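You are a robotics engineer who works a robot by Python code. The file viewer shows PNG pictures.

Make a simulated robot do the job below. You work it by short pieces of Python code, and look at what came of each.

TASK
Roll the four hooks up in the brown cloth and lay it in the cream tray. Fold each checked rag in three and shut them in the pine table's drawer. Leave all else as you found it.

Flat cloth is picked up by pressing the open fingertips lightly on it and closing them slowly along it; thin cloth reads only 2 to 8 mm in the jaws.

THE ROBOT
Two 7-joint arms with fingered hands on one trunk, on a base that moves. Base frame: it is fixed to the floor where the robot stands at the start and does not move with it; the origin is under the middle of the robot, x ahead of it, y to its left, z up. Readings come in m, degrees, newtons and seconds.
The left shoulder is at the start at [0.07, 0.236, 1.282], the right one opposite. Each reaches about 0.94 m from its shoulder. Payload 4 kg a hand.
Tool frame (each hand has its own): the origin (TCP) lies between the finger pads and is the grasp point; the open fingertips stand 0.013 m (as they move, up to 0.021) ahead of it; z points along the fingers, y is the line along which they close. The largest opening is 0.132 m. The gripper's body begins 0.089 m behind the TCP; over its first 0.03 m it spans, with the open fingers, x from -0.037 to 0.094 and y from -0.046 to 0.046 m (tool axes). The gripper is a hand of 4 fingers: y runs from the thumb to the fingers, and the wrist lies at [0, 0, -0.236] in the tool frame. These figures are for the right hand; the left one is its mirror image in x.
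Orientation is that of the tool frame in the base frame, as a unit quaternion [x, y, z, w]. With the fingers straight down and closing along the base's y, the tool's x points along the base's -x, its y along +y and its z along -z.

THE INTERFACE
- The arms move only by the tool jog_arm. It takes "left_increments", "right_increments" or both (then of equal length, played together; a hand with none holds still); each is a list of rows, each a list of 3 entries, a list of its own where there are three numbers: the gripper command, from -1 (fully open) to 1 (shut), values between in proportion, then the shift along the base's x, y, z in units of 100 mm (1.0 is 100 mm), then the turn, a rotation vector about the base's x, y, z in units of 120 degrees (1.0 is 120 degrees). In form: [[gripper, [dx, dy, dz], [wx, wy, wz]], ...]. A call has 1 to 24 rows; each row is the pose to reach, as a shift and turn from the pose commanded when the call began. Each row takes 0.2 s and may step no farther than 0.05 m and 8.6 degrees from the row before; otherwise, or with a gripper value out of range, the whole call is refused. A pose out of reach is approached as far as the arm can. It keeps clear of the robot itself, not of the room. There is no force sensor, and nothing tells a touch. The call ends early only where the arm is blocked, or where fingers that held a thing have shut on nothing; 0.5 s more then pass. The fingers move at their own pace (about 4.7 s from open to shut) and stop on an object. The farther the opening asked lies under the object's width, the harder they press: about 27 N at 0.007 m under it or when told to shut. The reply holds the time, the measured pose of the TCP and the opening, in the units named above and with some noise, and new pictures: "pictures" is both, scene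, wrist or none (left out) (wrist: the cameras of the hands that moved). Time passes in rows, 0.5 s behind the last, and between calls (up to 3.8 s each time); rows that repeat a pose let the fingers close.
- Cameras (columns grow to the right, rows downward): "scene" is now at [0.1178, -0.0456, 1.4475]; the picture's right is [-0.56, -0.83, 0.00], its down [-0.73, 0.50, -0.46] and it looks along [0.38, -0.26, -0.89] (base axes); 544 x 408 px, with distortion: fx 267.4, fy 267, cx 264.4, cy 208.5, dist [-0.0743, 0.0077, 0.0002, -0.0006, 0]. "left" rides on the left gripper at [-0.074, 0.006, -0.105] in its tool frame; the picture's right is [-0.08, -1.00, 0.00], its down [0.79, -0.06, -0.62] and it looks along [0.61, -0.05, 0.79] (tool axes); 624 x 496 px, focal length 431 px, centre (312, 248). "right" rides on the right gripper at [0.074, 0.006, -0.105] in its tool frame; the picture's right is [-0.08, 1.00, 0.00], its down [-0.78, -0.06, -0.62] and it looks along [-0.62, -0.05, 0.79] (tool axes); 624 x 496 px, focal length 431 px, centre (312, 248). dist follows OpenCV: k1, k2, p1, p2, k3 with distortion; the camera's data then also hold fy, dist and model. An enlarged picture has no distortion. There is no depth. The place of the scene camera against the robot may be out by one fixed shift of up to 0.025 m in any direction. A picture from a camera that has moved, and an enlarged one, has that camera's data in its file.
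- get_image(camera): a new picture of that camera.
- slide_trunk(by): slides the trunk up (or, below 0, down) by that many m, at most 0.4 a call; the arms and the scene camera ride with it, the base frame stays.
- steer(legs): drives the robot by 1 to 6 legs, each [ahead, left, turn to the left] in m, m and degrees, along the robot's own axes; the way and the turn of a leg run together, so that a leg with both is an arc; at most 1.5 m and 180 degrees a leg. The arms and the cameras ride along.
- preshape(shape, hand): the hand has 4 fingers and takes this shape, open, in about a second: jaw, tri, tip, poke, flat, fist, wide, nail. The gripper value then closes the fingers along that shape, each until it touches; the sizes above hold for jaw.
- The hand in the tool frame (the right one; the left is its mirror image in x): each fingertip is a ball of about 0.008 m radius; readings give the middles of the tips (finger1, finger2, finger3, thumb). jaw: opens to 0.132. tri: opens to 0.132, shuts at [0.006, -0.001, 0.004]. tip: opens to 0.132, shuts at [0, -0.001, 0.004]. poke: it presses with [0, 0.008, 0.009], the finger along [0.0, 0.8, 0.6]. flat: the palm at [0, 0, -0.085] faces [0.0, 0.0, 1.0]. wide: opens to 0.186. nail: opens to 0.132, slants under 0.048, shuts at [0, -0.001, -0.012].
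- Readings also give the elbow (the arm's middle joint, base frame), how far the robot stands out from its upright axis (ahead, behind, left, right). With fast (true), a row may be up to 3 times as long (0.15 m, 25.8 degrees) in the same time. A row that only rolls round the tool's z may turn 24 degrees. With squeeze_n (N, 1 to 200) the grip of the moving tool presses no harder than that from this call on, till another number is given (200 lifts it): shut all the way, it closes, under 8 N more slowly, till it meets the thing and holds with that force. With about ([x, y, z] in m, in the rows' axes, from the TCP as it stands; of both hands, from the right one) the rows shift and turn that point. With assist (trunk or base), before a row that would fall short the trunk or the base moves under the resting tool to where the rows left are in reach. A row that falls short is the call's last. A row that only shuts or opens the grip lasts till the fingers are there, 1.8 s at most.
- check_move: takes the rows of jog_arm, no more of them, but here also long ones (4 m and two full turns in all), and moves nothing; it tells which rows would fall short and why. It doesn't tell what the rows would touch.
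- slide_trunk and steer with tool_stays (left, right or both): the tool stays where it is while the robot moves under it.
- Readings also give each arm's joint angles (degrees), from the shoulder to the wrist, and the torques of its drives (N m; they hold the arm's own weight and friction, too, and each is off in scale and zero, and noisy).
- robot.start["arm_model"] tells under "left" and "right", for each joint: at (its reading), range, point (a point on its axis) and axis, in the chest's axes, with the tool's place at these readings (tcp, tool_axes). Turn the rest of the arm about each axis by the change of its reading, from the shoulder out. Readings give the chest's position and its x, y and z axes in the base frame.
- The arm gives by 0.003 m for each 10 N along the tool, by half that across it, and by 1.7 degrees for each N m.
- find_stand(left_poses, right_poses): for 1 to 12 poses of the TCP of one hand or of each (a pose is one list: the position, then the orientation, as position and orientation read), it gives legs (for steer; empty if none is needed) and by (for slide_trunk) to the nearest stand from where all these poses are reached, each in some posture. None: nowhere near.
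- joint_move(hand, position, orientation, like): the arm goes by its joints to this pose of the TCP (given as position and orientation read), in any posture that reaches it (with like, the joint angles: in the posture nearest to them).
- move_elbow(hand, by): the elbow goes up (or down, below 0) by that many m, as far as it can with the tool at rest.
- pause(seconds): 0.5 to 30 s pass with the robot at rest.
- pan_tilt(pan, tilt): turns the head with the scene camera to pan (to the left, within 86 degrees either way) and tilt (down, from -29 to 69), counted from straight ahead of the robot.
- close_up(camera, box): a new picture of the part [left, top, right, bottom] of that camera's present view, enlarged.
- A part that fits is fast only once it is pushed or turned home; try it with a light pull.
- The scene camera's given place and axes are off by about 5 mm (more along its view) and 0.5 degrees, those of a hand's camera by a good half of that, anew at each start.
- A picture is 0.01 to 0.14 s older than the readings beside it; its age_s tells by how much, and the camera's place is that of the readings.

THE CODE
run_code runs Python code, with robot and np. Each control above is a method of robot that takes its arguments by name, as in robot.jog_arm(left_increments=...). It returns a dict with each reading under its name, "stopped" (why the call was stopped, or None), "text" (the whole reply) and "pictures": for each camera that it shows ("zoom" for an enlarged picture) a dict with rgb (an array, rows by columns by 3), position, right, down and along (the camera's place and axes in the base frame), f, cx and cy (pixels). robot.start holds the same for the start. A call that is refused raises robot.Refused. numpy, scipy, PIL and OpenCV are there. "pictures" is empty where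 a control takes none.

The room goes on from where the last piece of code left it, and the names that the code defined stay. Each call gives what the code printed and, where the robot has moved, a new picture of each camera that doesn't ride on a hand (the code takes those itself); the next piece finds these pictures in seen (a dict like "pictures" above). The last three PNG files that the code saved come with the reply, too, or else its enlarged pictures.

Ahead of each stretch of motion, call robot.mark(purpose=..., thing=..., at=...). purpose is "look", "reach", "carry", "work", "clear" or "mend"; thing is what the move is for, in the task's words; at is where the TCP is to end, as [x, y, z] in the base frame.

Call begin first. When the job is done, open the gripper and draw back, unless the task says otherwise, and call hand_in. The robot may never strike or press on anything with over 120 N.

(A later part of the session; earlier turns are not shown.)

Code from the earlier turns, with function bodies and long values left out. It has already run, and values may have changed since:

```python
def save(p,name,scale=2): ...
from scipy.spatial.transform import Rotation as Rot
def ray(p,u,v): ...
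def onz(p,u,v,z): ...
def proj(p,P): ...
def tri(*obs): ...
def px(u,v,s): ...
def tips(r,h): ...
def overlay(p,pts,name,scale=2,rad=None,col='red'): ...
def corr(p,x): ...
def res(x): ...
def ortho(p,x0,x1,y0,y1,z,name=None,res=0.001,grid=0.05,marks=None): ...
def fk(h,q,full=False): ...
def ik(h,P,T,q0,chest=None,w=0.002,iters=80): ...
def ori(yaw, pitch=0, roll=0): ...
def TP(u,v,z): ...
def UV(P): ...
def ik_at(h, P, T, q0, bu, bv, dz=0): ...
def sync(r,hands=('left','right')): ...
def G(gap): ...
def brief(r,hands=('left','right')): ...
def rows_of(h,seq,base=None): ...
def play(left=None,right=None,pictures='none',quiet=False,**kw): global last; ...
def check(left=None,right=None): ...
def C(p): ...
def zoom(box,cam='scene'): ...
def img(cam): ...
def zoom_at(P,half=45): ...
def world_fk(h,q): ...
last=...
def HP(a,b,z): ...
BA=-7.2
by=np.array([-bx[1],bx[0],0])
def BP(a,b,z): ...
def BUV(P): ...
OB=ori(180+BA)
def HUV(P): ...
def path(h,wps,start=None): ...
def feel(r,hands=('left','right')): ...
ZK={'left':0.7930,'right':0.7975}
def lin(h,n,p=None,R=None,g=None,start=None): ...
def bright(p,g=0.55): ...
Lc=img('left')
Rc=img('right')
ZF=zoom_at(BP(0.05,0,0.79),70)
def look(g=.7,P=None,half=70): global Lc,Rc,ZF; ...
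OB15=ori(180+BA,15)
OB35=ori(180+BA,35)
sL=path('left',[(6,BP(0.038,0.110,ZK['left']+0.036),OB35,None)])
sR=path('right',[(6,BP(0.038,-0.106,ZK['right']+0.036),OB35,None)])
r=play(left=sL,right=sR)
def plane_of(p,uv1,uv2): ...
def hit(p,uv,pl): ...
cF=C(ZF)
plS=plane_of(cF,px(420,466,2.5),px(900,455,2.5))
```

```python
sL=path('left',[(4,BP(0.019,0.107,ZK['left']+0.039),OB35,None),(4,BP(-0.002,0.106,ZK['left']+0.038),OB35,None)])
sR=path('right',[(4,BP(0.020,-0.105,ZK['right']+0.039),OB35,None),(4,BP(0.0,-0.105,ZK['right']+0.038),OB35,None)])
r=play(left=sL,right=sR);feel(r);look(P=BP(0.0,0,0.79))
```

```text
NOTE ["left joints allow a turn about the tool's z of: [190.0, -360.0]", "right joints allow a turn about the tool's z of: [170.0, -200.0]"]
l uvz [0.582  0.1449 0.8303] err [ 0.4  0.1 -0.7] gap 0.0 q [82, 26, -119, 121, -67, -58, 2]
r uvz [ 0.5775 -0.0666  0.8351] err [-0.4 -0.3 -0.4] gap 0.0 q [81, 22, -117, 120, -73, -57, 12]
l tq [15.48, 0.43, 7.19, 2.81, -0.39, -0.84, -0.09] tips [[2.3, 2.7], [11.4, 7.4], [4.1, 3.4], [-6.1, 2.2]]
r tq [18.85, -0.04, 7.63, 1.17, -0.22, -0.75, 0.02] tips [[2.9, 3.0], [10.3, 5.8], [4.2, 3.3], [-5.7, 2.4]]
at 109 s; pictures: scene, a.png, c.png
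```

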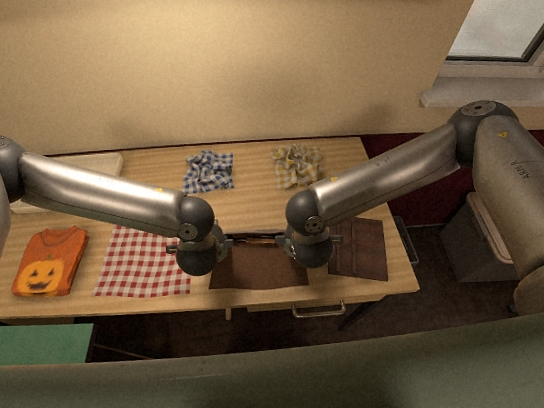

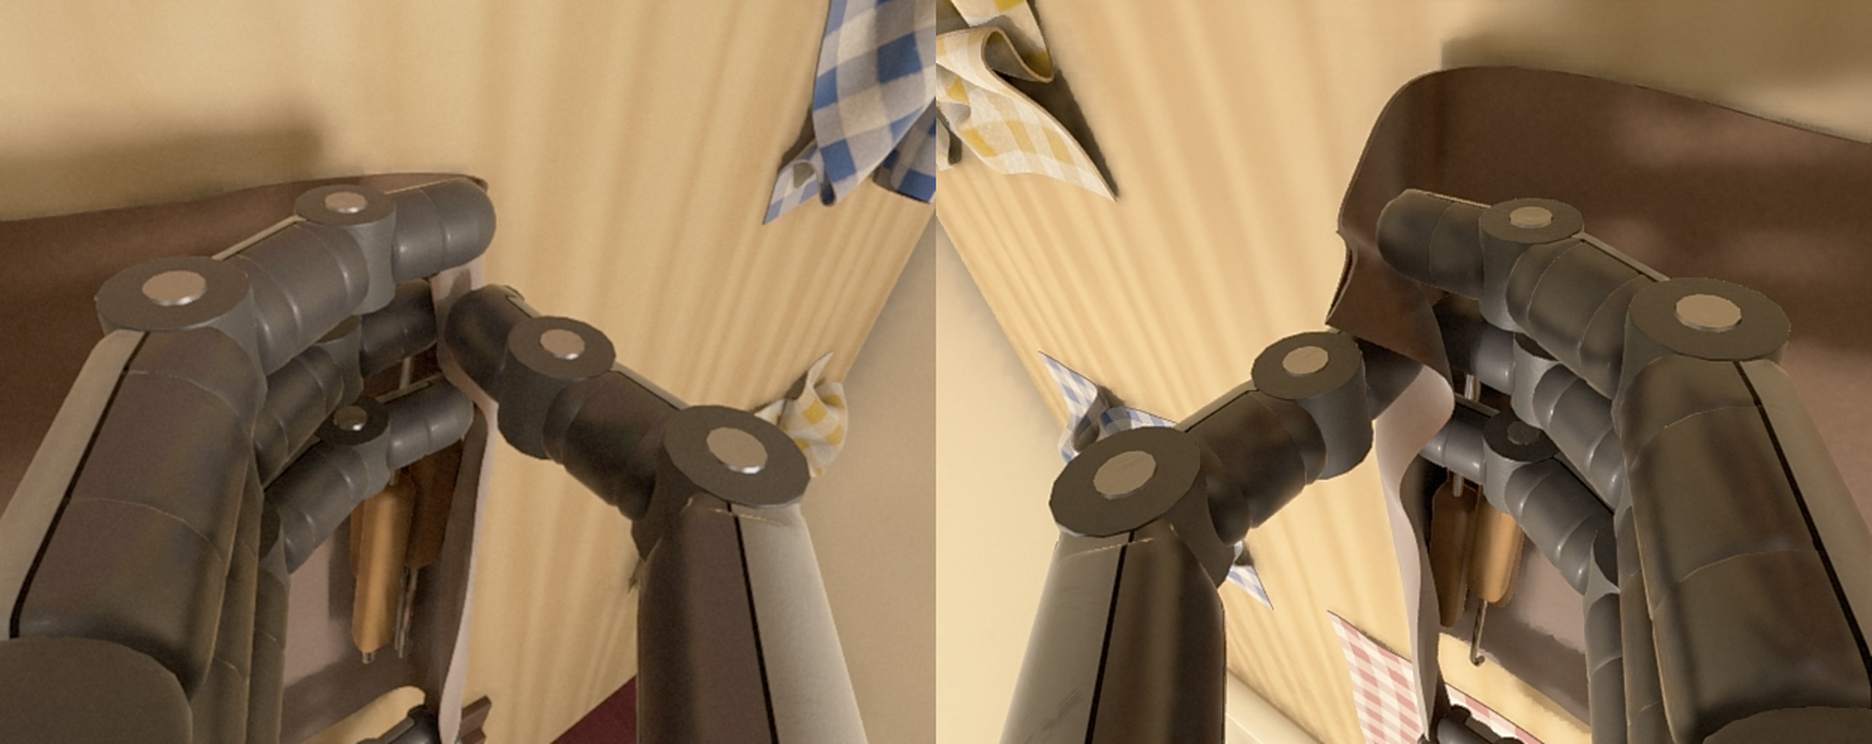

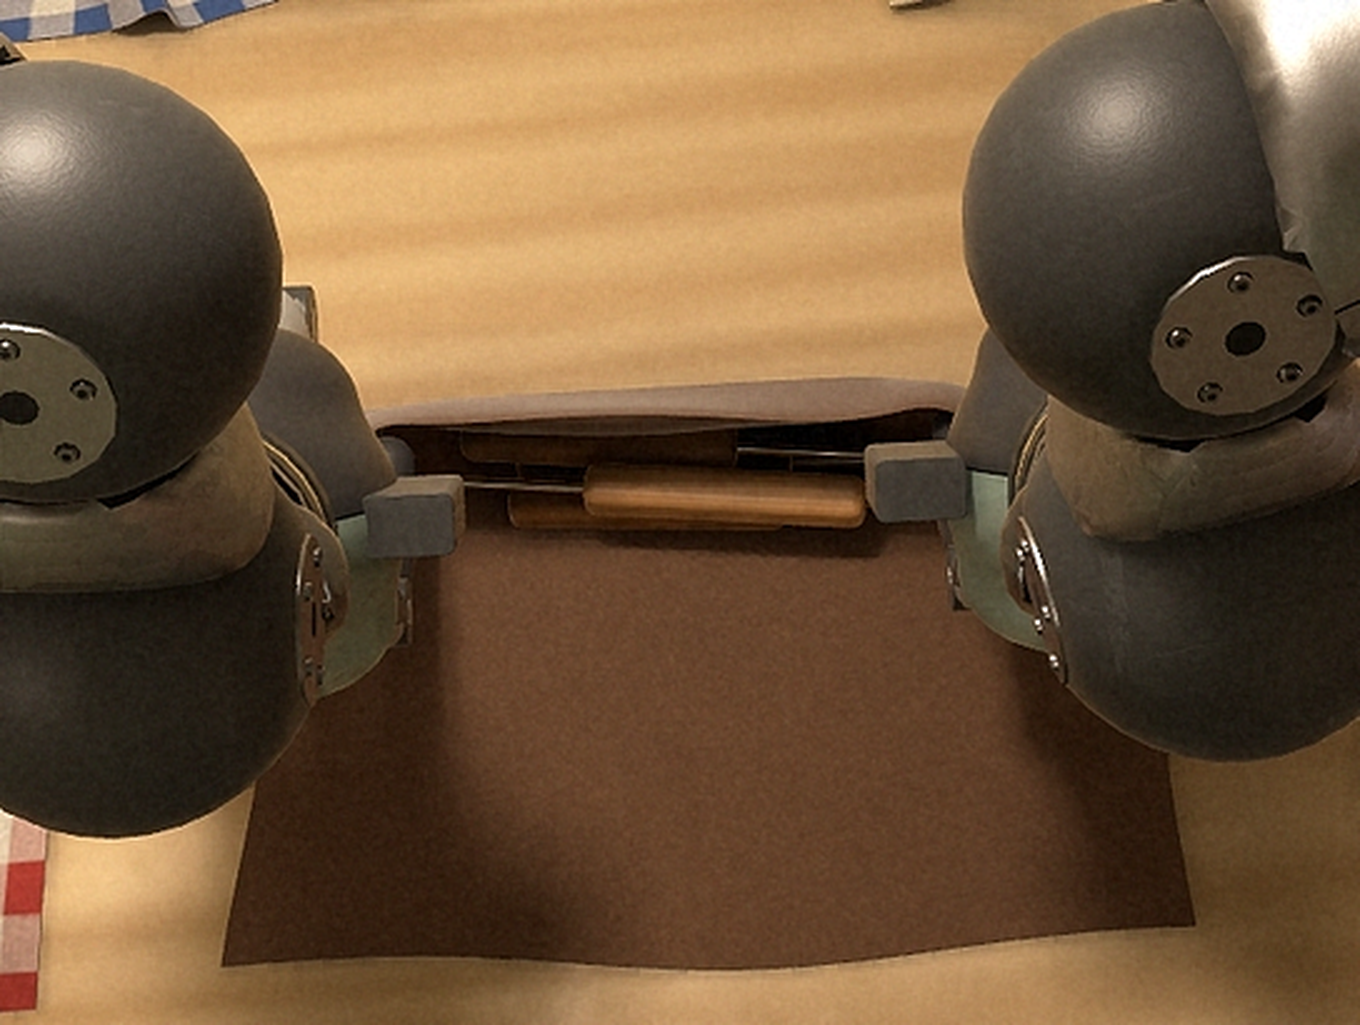

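```python
cF=C(ZF)
for k,(u,v,z) in dict(NL=(222,966,.786),NR=(1195,924,.786),f4=(737,451,.804),f3=(585,488,.804),b3=(864,503,.804),b1=(510,510,.792)).items(): print(k,BUV(onz(cF,*px(u,v,2.5),z)))
plS=plane_of(cF,px(450,425,2.5),px(850,419,2.5))
for uv in[(486,480),(470,580),(458,650)]: print('L',BUV(hit(Lc,px(*uv,1.5),plS)))
for uv in[(468,480),(492,580),(497,680)]: print('R',BUV(hit(Rc,px(*uv,1.5),plS)))
save(bright(zoom([220,280,380,496],'left')),'a.png',2);save(bright(zoom([270,280,430,496],'right')),'b.png',2)
save(bright(zoom_at(BP(0.01,0,0.81),34)),'c.png',2.5)
```

```text
NL [-0.1277  0.128   0.786 ]
NR [-0.1304 -0.133   0.786 ]
f4 [ 0.01   -0.0164  0.804 ]
f3 [0.0004 0.0282 0.804 ]
b3 [-0.009  -0.0523  0.804 ]
b1 [0.0006 0.0511 0.792 ]
L [0.008  0.0626 0.8317]
L [0.0057 0.0252 0.8332]
L [ 0.0041 -0.0087  0.8336]
R [-0.0057 -0.0776  0.8466]
R [0.0129 0.0101 0.819 ]
R [0.015  0.0809 0.8201]
at 109 s; pictures: a.png, b.png, c.png
```

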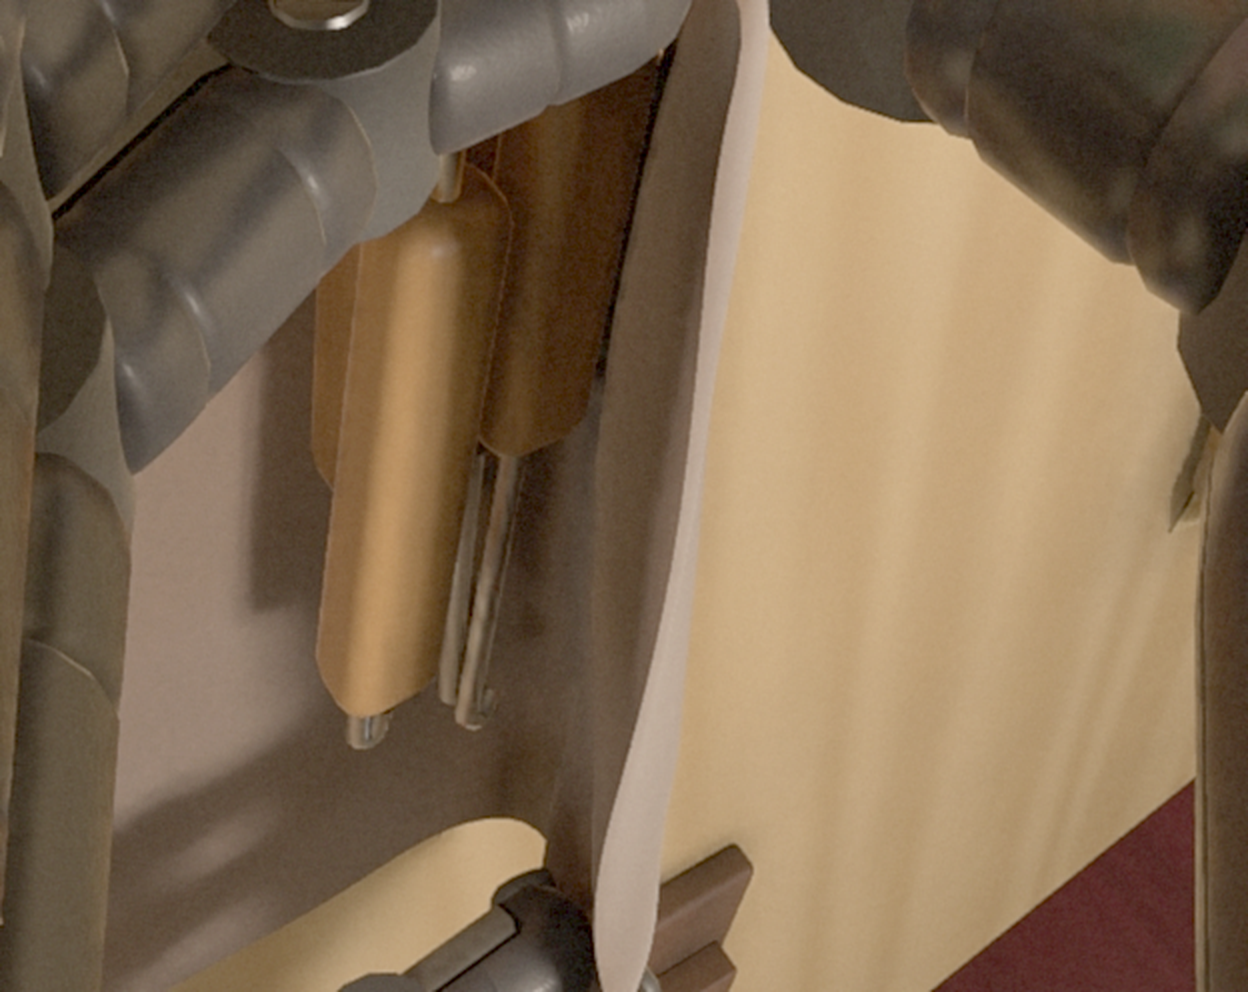

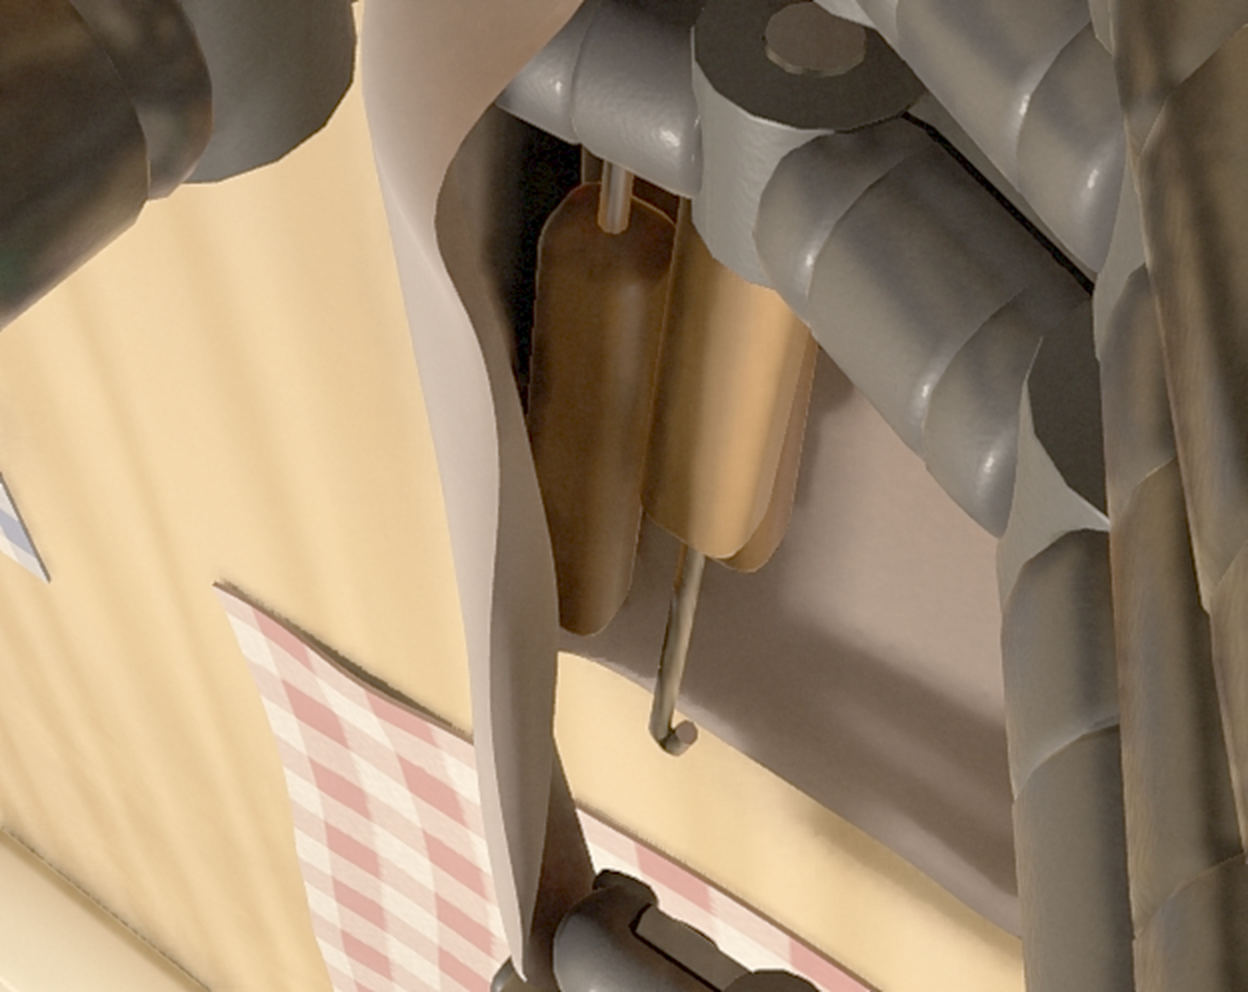

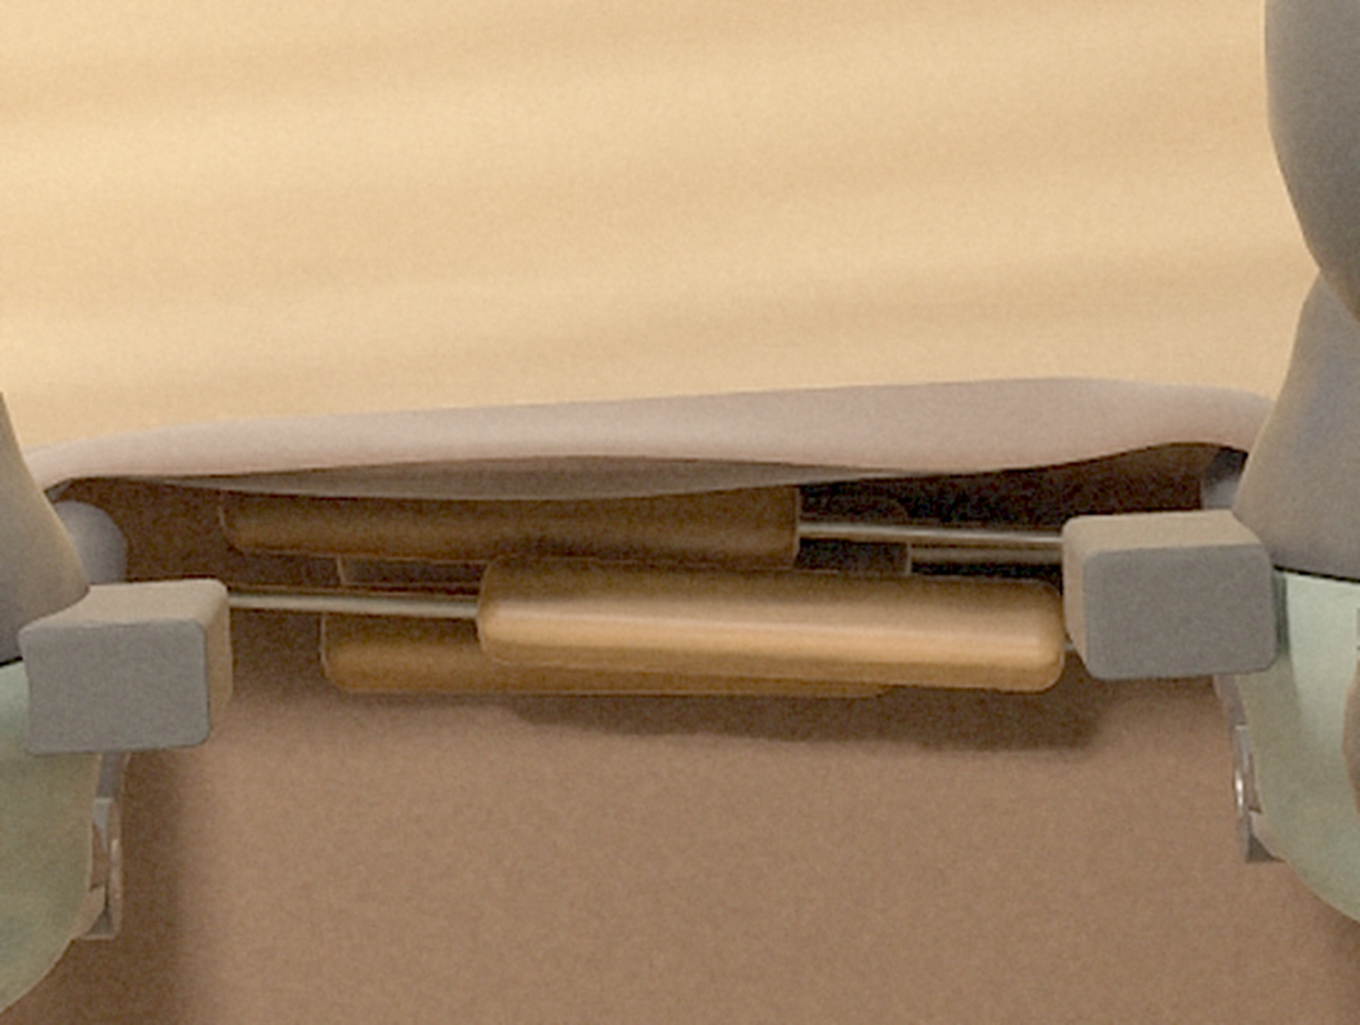

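```python
ty=OB35[:,1]
sL=path('left',[(4,BP(-0.019,0.104,ZK['left']+0.029),OB35,None)]);sR=path('right',[(4,BP(-0.016,-0.103,ZK['right']+0.029),OB35,None)])
r=play(left=sL,right=sR,quiet=True)
robot.mark(purpose='clear',thing='the brown cloth, flap',at=list(BP(-0.03,-0.105,0.86)))
sL=path('left',[(4,BP(-0.019,0.105,ZK['left']+0.029)-ty*0.007,OB35,0.022),(6,BP(-0.035,0.110,ZK['left']+0.062),ori(180+BA,5),0.05)])
sR=path('right',[(4,BP(-0.016,-0.104,ZK['right']+0.029)-ty*0.007,OB35,0.022),(6,BP(-0.035,-0.109,ZK['right']+0.062),ori(180+BA,5),0.05)])
r=play(left=sL,right=sR,squeeze_n=200);look(P=BP(0.0,0,0.79))
```

```text
NOTE ["left joints allow a turn about the tool's z of: [190.0, -360.0]", "right joints allow a turn about the tool's z of: [160.0, -200.0]"]
NOTE ["left joints allow a turn about the tool's z of: [170.0, -180.0]", "right joints allow a turn about the tool's z of: [170.0, -180.0]"]
l uvz [0.5484 0.1499 0.8537] err [-0.4  0.3 -1.3] gap 0.0498 q [88, 30, -110, 115, -71, -16, -8]
r uvz [ 0.5432 -0.0703  0.8582] err [ 0.4 -1.1 -1.3] gap 0.0495 q [89, 27, -111, 115, -71, -15, -1]
at 114 s; pictures: scene, a.png, c.png
```

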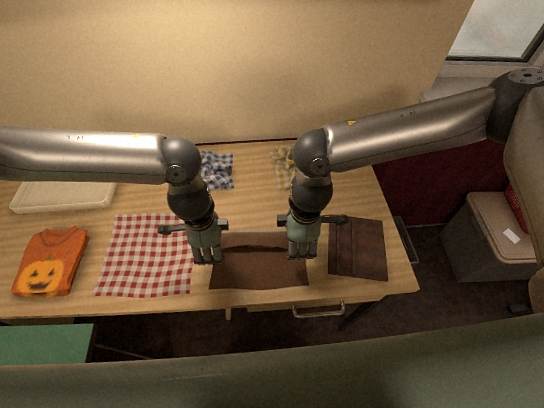

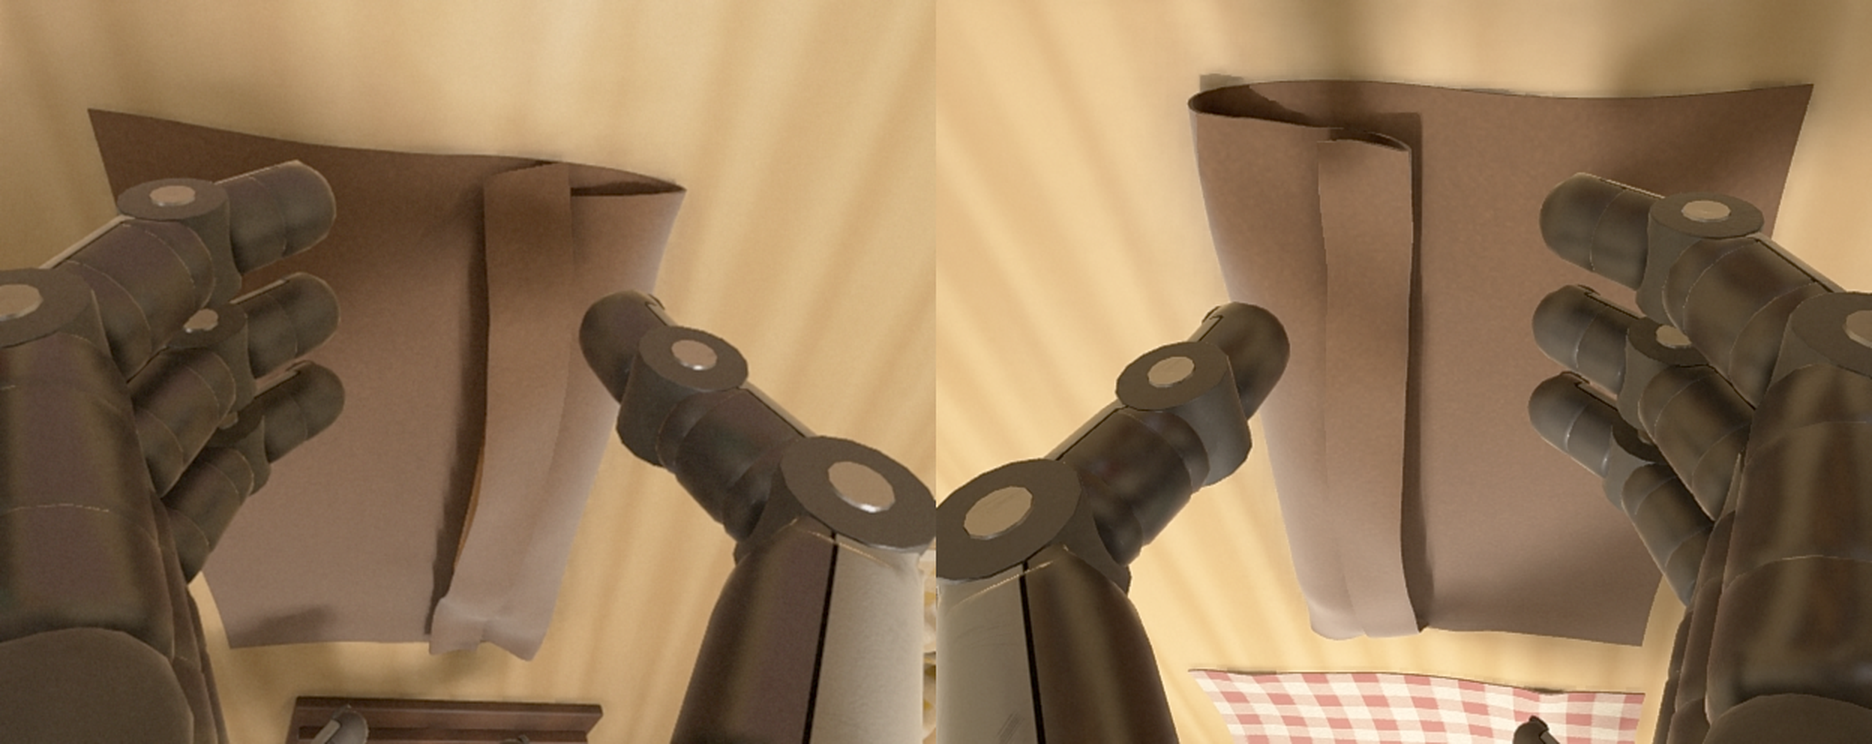

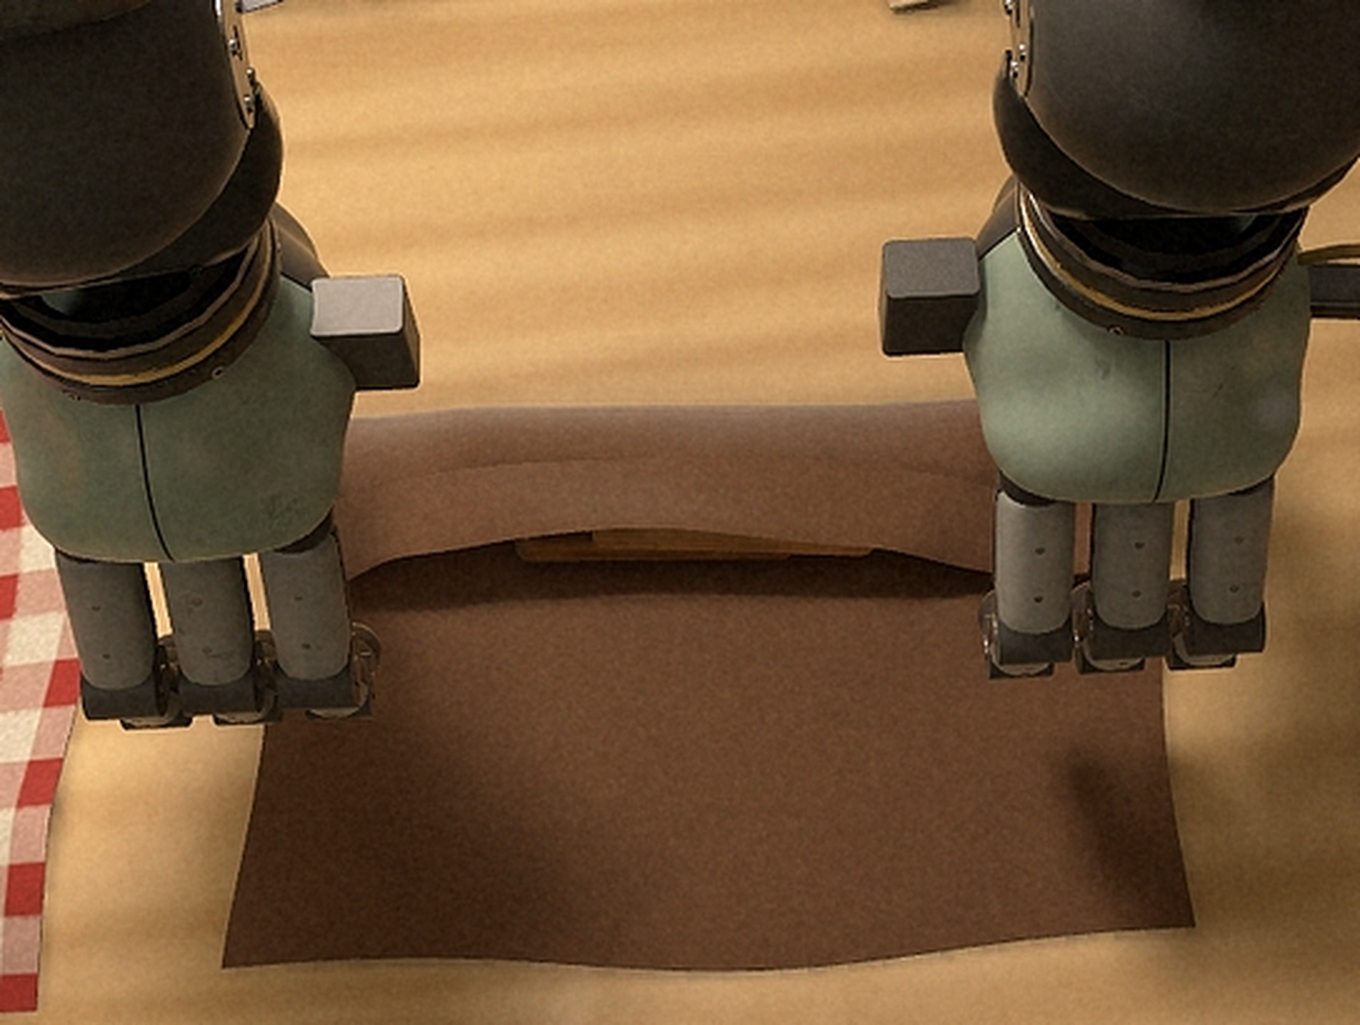

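```python
ZG=zoom_at(BP(-0.005,0,0.80),34);save(bright(ZG,.7),'b.png',2.5)
cF=C(ZF)
print('far top',[BUV(onz(cF,*px(u,v,2.5),0.808)) for u,v in[(450,410),(680,405),(930,402)]])
print('hem edge',[BUV(onz(cF,*px(u,v,2.5),0.816)) for u,v in[(450,468),(680,458),(930,468)]])
print('apex',[BUV(onz(cF,*px(u,v,2.5),0.814)) for u,v in[(450,549),(660,529),(930,560)]])
print('H1 bottom',[BUV(onz(cF,*px(u,v,2.5),0.788)) for u,v in[(530,561),(780,559)]])
for nm,uvL,uvR in[('Lapex',(485,185),(1422-936,630)),('Lfold',(686,188),(1312-936,630)),('Rapex',(430,650),(1411-936,150)),('Rfold',(535,658),(1189-936,104))]:
    X,e=tri((Lc,*px(*uvL,1.5)),(Rc,*px(*uvR,1.5)));print(nm,BUV(X),e)
def OP(p): return Rot.from_rotvec(-by*np.radians(p)).as_matrix()@OB
for a,p in[(0.0,-35),(-0.035,65),(-0.07,65),(-0.105,60),(-0.105,45)]:
    q,e,ang=ik('left',BP(a,0.005,0.80),OP(p),np.array(last['left_joint angles']));print(a,p,np.round(q),round(e,4),round(ang,1),UV(world_fk('left',q)[2][3]))
```

```text
far top [array([0.0266, 0.0674, 0.808 ]), array([ 0.0245, -0.0004,  0.808 ]), array([ 0.0213, -0.074 ,  0.808 ])]
hem edge [array([0.0031, 0.0661, 0.816 ]), array([0.0026, 0.    , 0.816 ]), array([-0.0046, -0.0714,  0.816 ])]
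apex [array([-0.0215,  0.0659,  0.814 ]), array([-0.0186,  0.0065,  0.814 ]), array([-0.0324, -0.069 ,  0.814 ])]
H1 bottom [array([-0.0139,  0.0455,  0.788 ]), array([-0.0173, -0.0275,  0.788 ])]
Lapex [-0.0223  0.1171  0.7895] [0.0021, 0.0021]
Lfold [0.0345 0.1187 0.7903] [0.0018, 0.0018]
Rapex [-0.0308 -0.1238  0.79  ] [0.0012, 0.0012]
Rfold [ 0.0263 -0.1386  0.7891] [0.0001, 0.0001]
0.0 -35 [  81.  -17. -145.   36.  -70.   63.  -39.] 0.0018 0.9 [0.4975 0.1487 1.204 ]
-0.035 65 [  57.   10. -122.  105.  -53. -105.   -7.] 0.0 0.0 [0.4626 0.2999 1.0812]
-0.07 65 [  54.   10. -122.  108.  -51. -111.  -10.] 0.0 0.0 [0.4478 0.3048 1.0626]
-0.105 60 [  49.   13. -118.  113.  -49. -112.  -16.] 0.0 0.0 [0.4308 0.3213 1.0464]
-0.105 45 [ 41.  22. -99. 119. -50. -99. -34.] 0.0 0.0 [0.3956 0.3718 1.0289]
at 114 s; pictures: b.png
```

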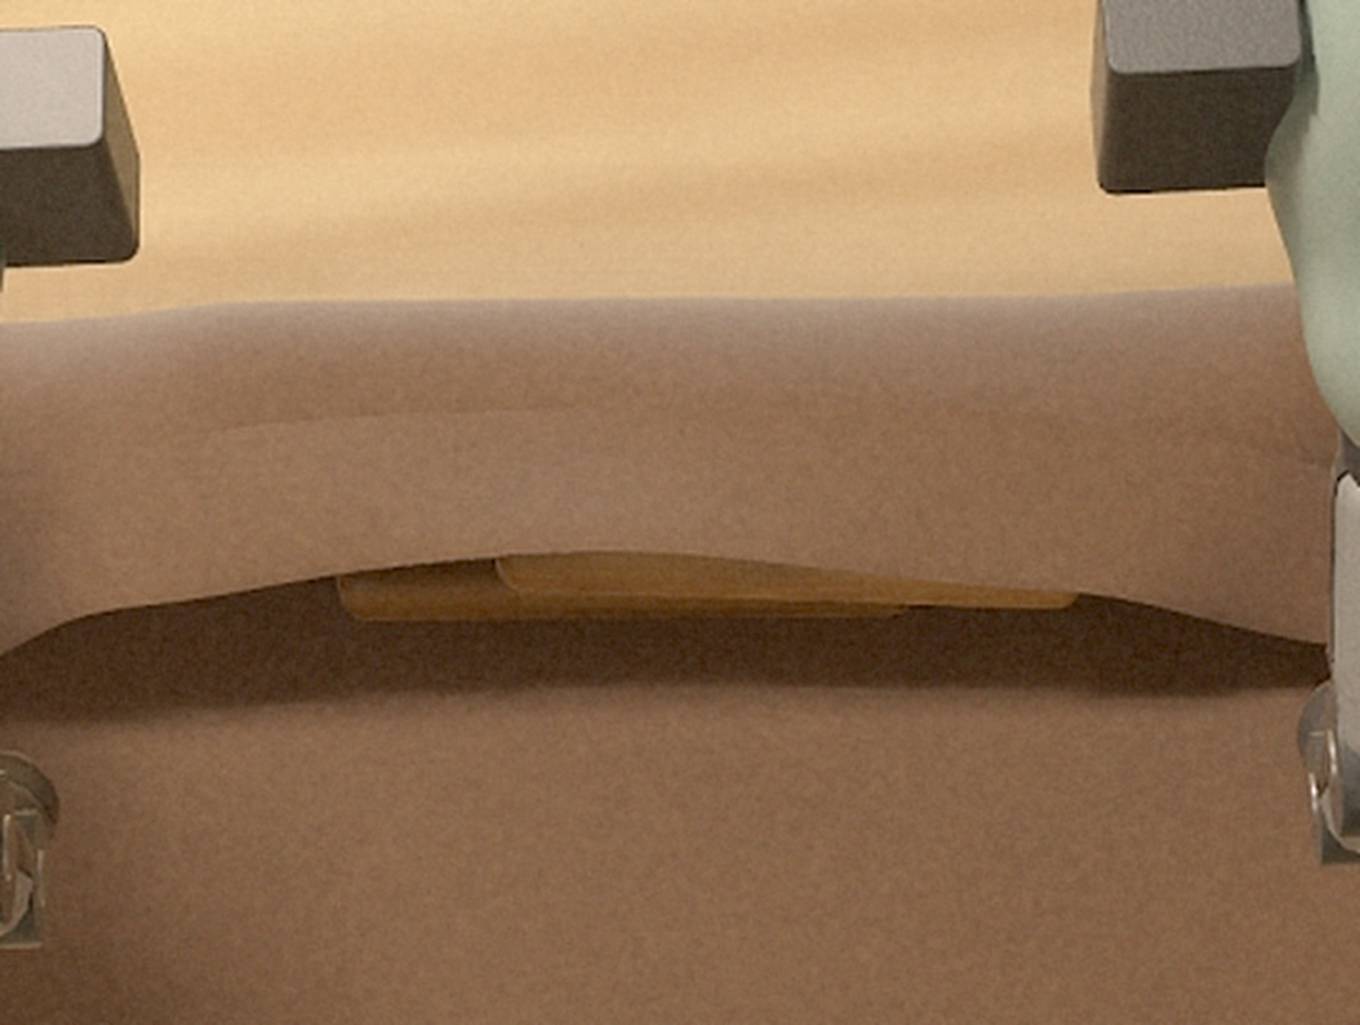

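```python
robot.mark(purpose='reach',thing='the near edge of the brown cloth',at=list(BP(-0.088,-0.099,0.796)))
sL=path('left',[(5,BP(-0.087,0.098,0.815),OB,0.050),(4,BP(-0.087,0.098,ZK['left']-0.001),OB,0.050)])
sR=path('right',[(5,BP(-0.089,-0.099,0.819),OB,0.050),(4,BP(-0.089,-0.099,ZK['right']-0.001),OB,0.050)])
r=play(left=sL,right=sR);feel(r);look()
```

```text
NOTE ["left joints allow a turn about the tool's z of: [170.0, -180.0]", "right joints allow a turn about the tool's z of: [170.0, -180.0]"]
l uvz [0.4959 0.1394 0.7929] err [-0.6  0.3  0.9] gap 0.0498 q [80, 27, -112, 113, -68, -19, -8]
r uvz [ 0.4887 -0.0579  0.7977] err [-0.3 -0.1  1.2] gap 0.0493 q [82, 24, -114, 114, -67, -18, 0]
l tq [14.75, 0.4, 6.21, 2.07, -0.06, -0.18, -0.16] tips [[33.1, 4.8], [33.0, 5.1], [32.5, 5.0], [-34.4, 4.7]]
r tq [17.66, 0.5, 6.45, 0.16, 0.17, -0.26, -0.02] tips [[32.9, 4.9], [32.1, 5.3], [32.5, 5.0], [-34.0, 4.0]]
at 116 s; pictures: scene, a.png
```

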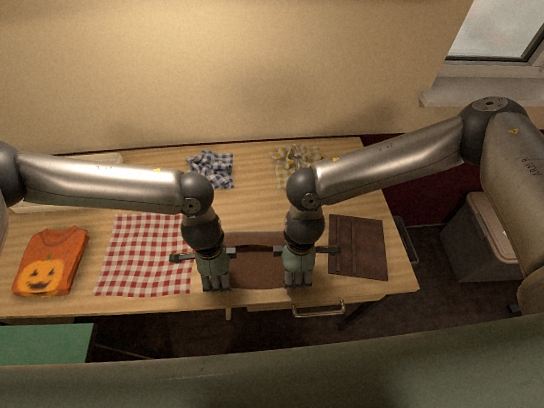

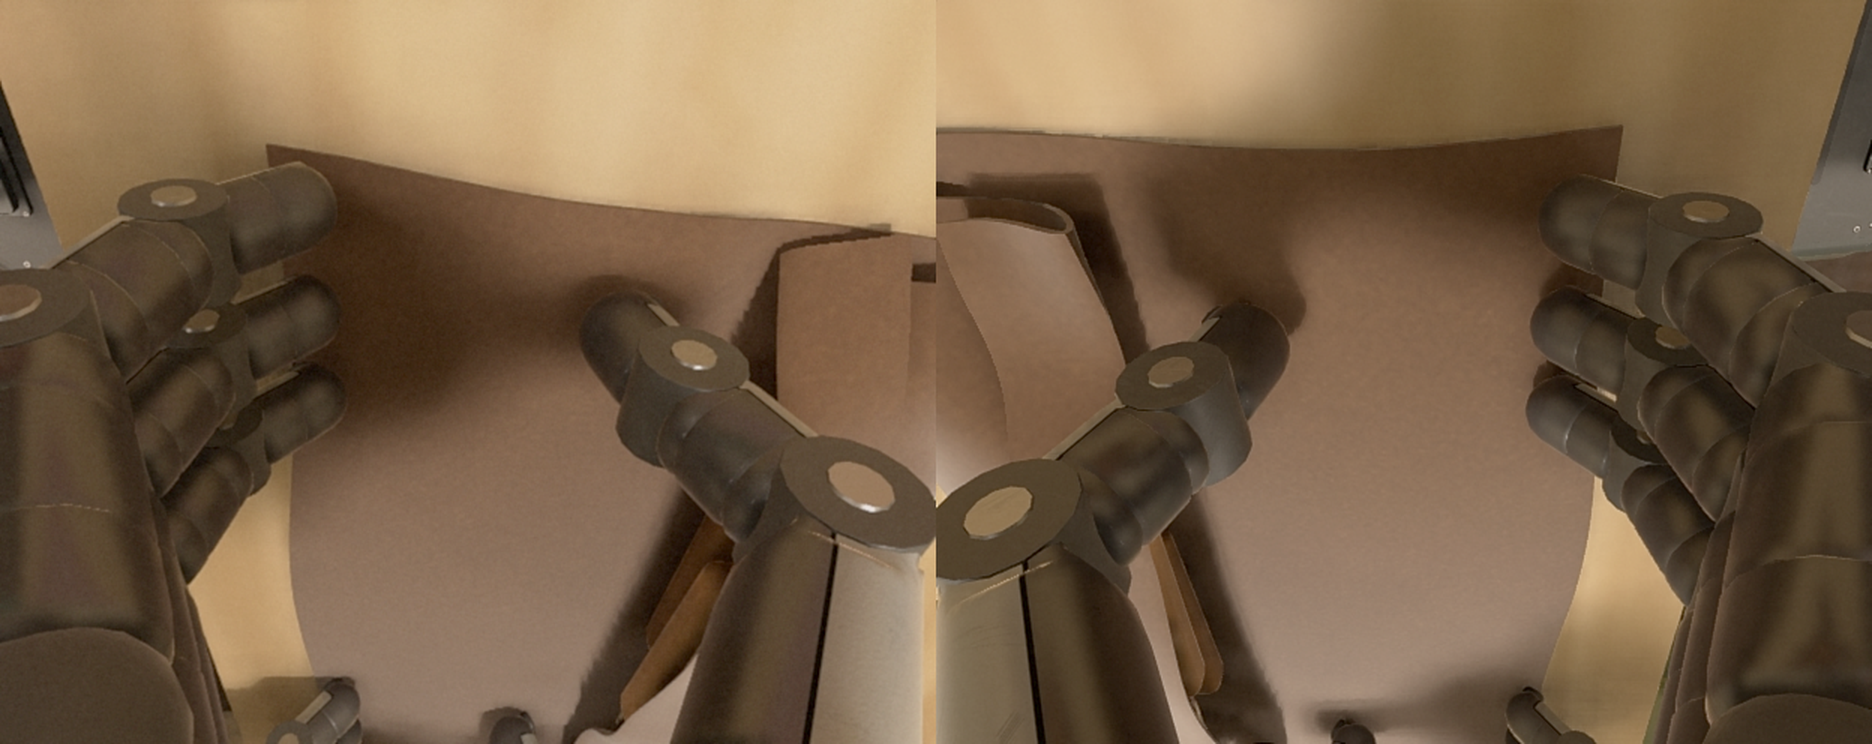

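```python
robot.mark(purpose='work',thing='the near edge of the brown cloth',at=list(BP(-0.068,-0.099,0.796)))
def pinch_seq(h,p_end,n=13):
    s=lin(h,n,p_end,None,0.0);return s+[s[-1]]
sL=pinch_seq('left',BP(-0.066,0.098,ZK['left']-0.0015));sR=pinch_seq('right',BP(-0.068,-0.099,ZK['right']-0.0015))
r=play(left=sL,right=sR,squeeze_n=10);feel(r);look()
```

```text
NOTE ["left joints allow a turn about the tool's z of: [170.0, -190.0]", "right joints allow a turn about the tool's z of: [180.0, -180.0]"]
l uvz [0.5166 0.1379 0.7933] err [-0.9 -0.6  1.8] gap 0.0 q [80, 27, -112, 110, -68, -17, -11]
r uvz [ 0.5102 -0.0584  0.7979] err [ 0.3 -0.1  1.9] gap 0.0 q [82, 24, -114, 110, -67, -16, -4]
l tq [14.17, 1.2, 5.22, 1.22, -0.27, -0.38, -0.14] tips [[3.5, 5.1], [8.6, 6.0], [4.5, 4.7], [-7.9, 4.7]]
r tq [17.68, 1.29, 5.75, -0.1, -0.14, -0.55, 0.02] tips [[3.3, 5.7], [10.6, 5.2], [5.2, 5.9], [-9.2, 4.4]]
at 120 s; pictures: scene, a.png
```

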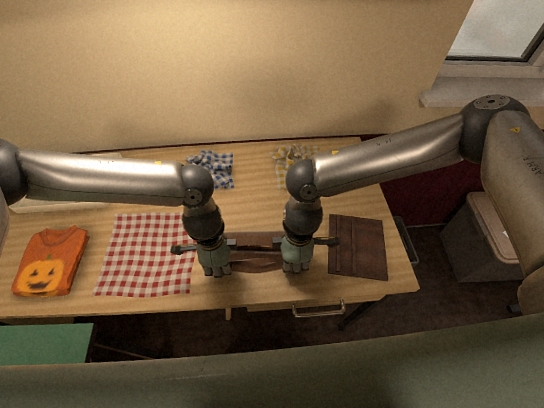

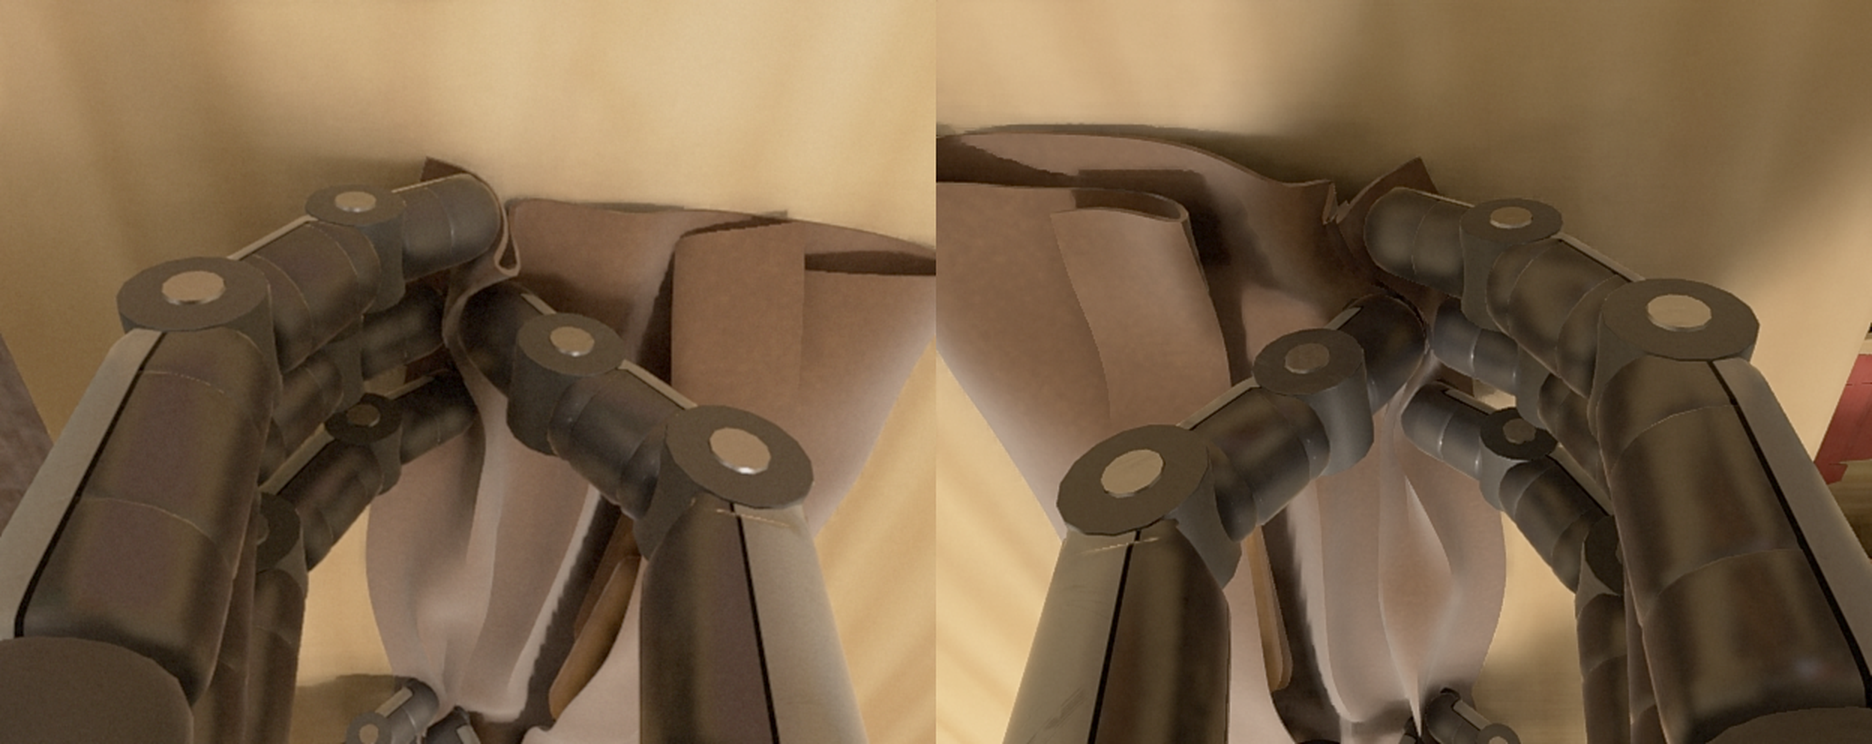

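```python
robot.mark(purpose='mend',thing='the near edge of the brown cloth',at=list(BP(-0.10,-0.099,0.796)))
sL=lin('left',3,BP(-0.074,0.099,ZK['left']-0.0003));sR=lin('right',3,BP(-0.076,-0.100,ZK['right']-0.0003))
sL+=lin('left',10,BP(-0.095,0.099,ZK['left']-0.0008),None,0.048,start=sL[-1]);sR+=lin('right',10,BP(-0.097,-0.100,ZK['right']-0.0008),None,0.048,start=sR[-1])
r=play(left=sL,right=sR,squeeze_n=200);look(P=BP(-0.04,0,0.79))
```

```text
NOTE ["left joints allow a turn about the tool's z of: [170.0, -180.0]", "right joints allow a turn about the tool's z of: [170.0, -180.0]"]
l uvz [0.4892 0.1402 0.7927] err [ 0.6 -0.2  0.5] gap 0.0527 q [80, 28, -113, 114, -68, -20, -7]
r uvz [ 0.482  -0.0585  0.7971] err [ 1.1 -0.1  0.4] gap 0.0555 q [81, 24, -114, 115, -68, -18, 0]
at 125 s; pictures: scene, a.png, c.png
```

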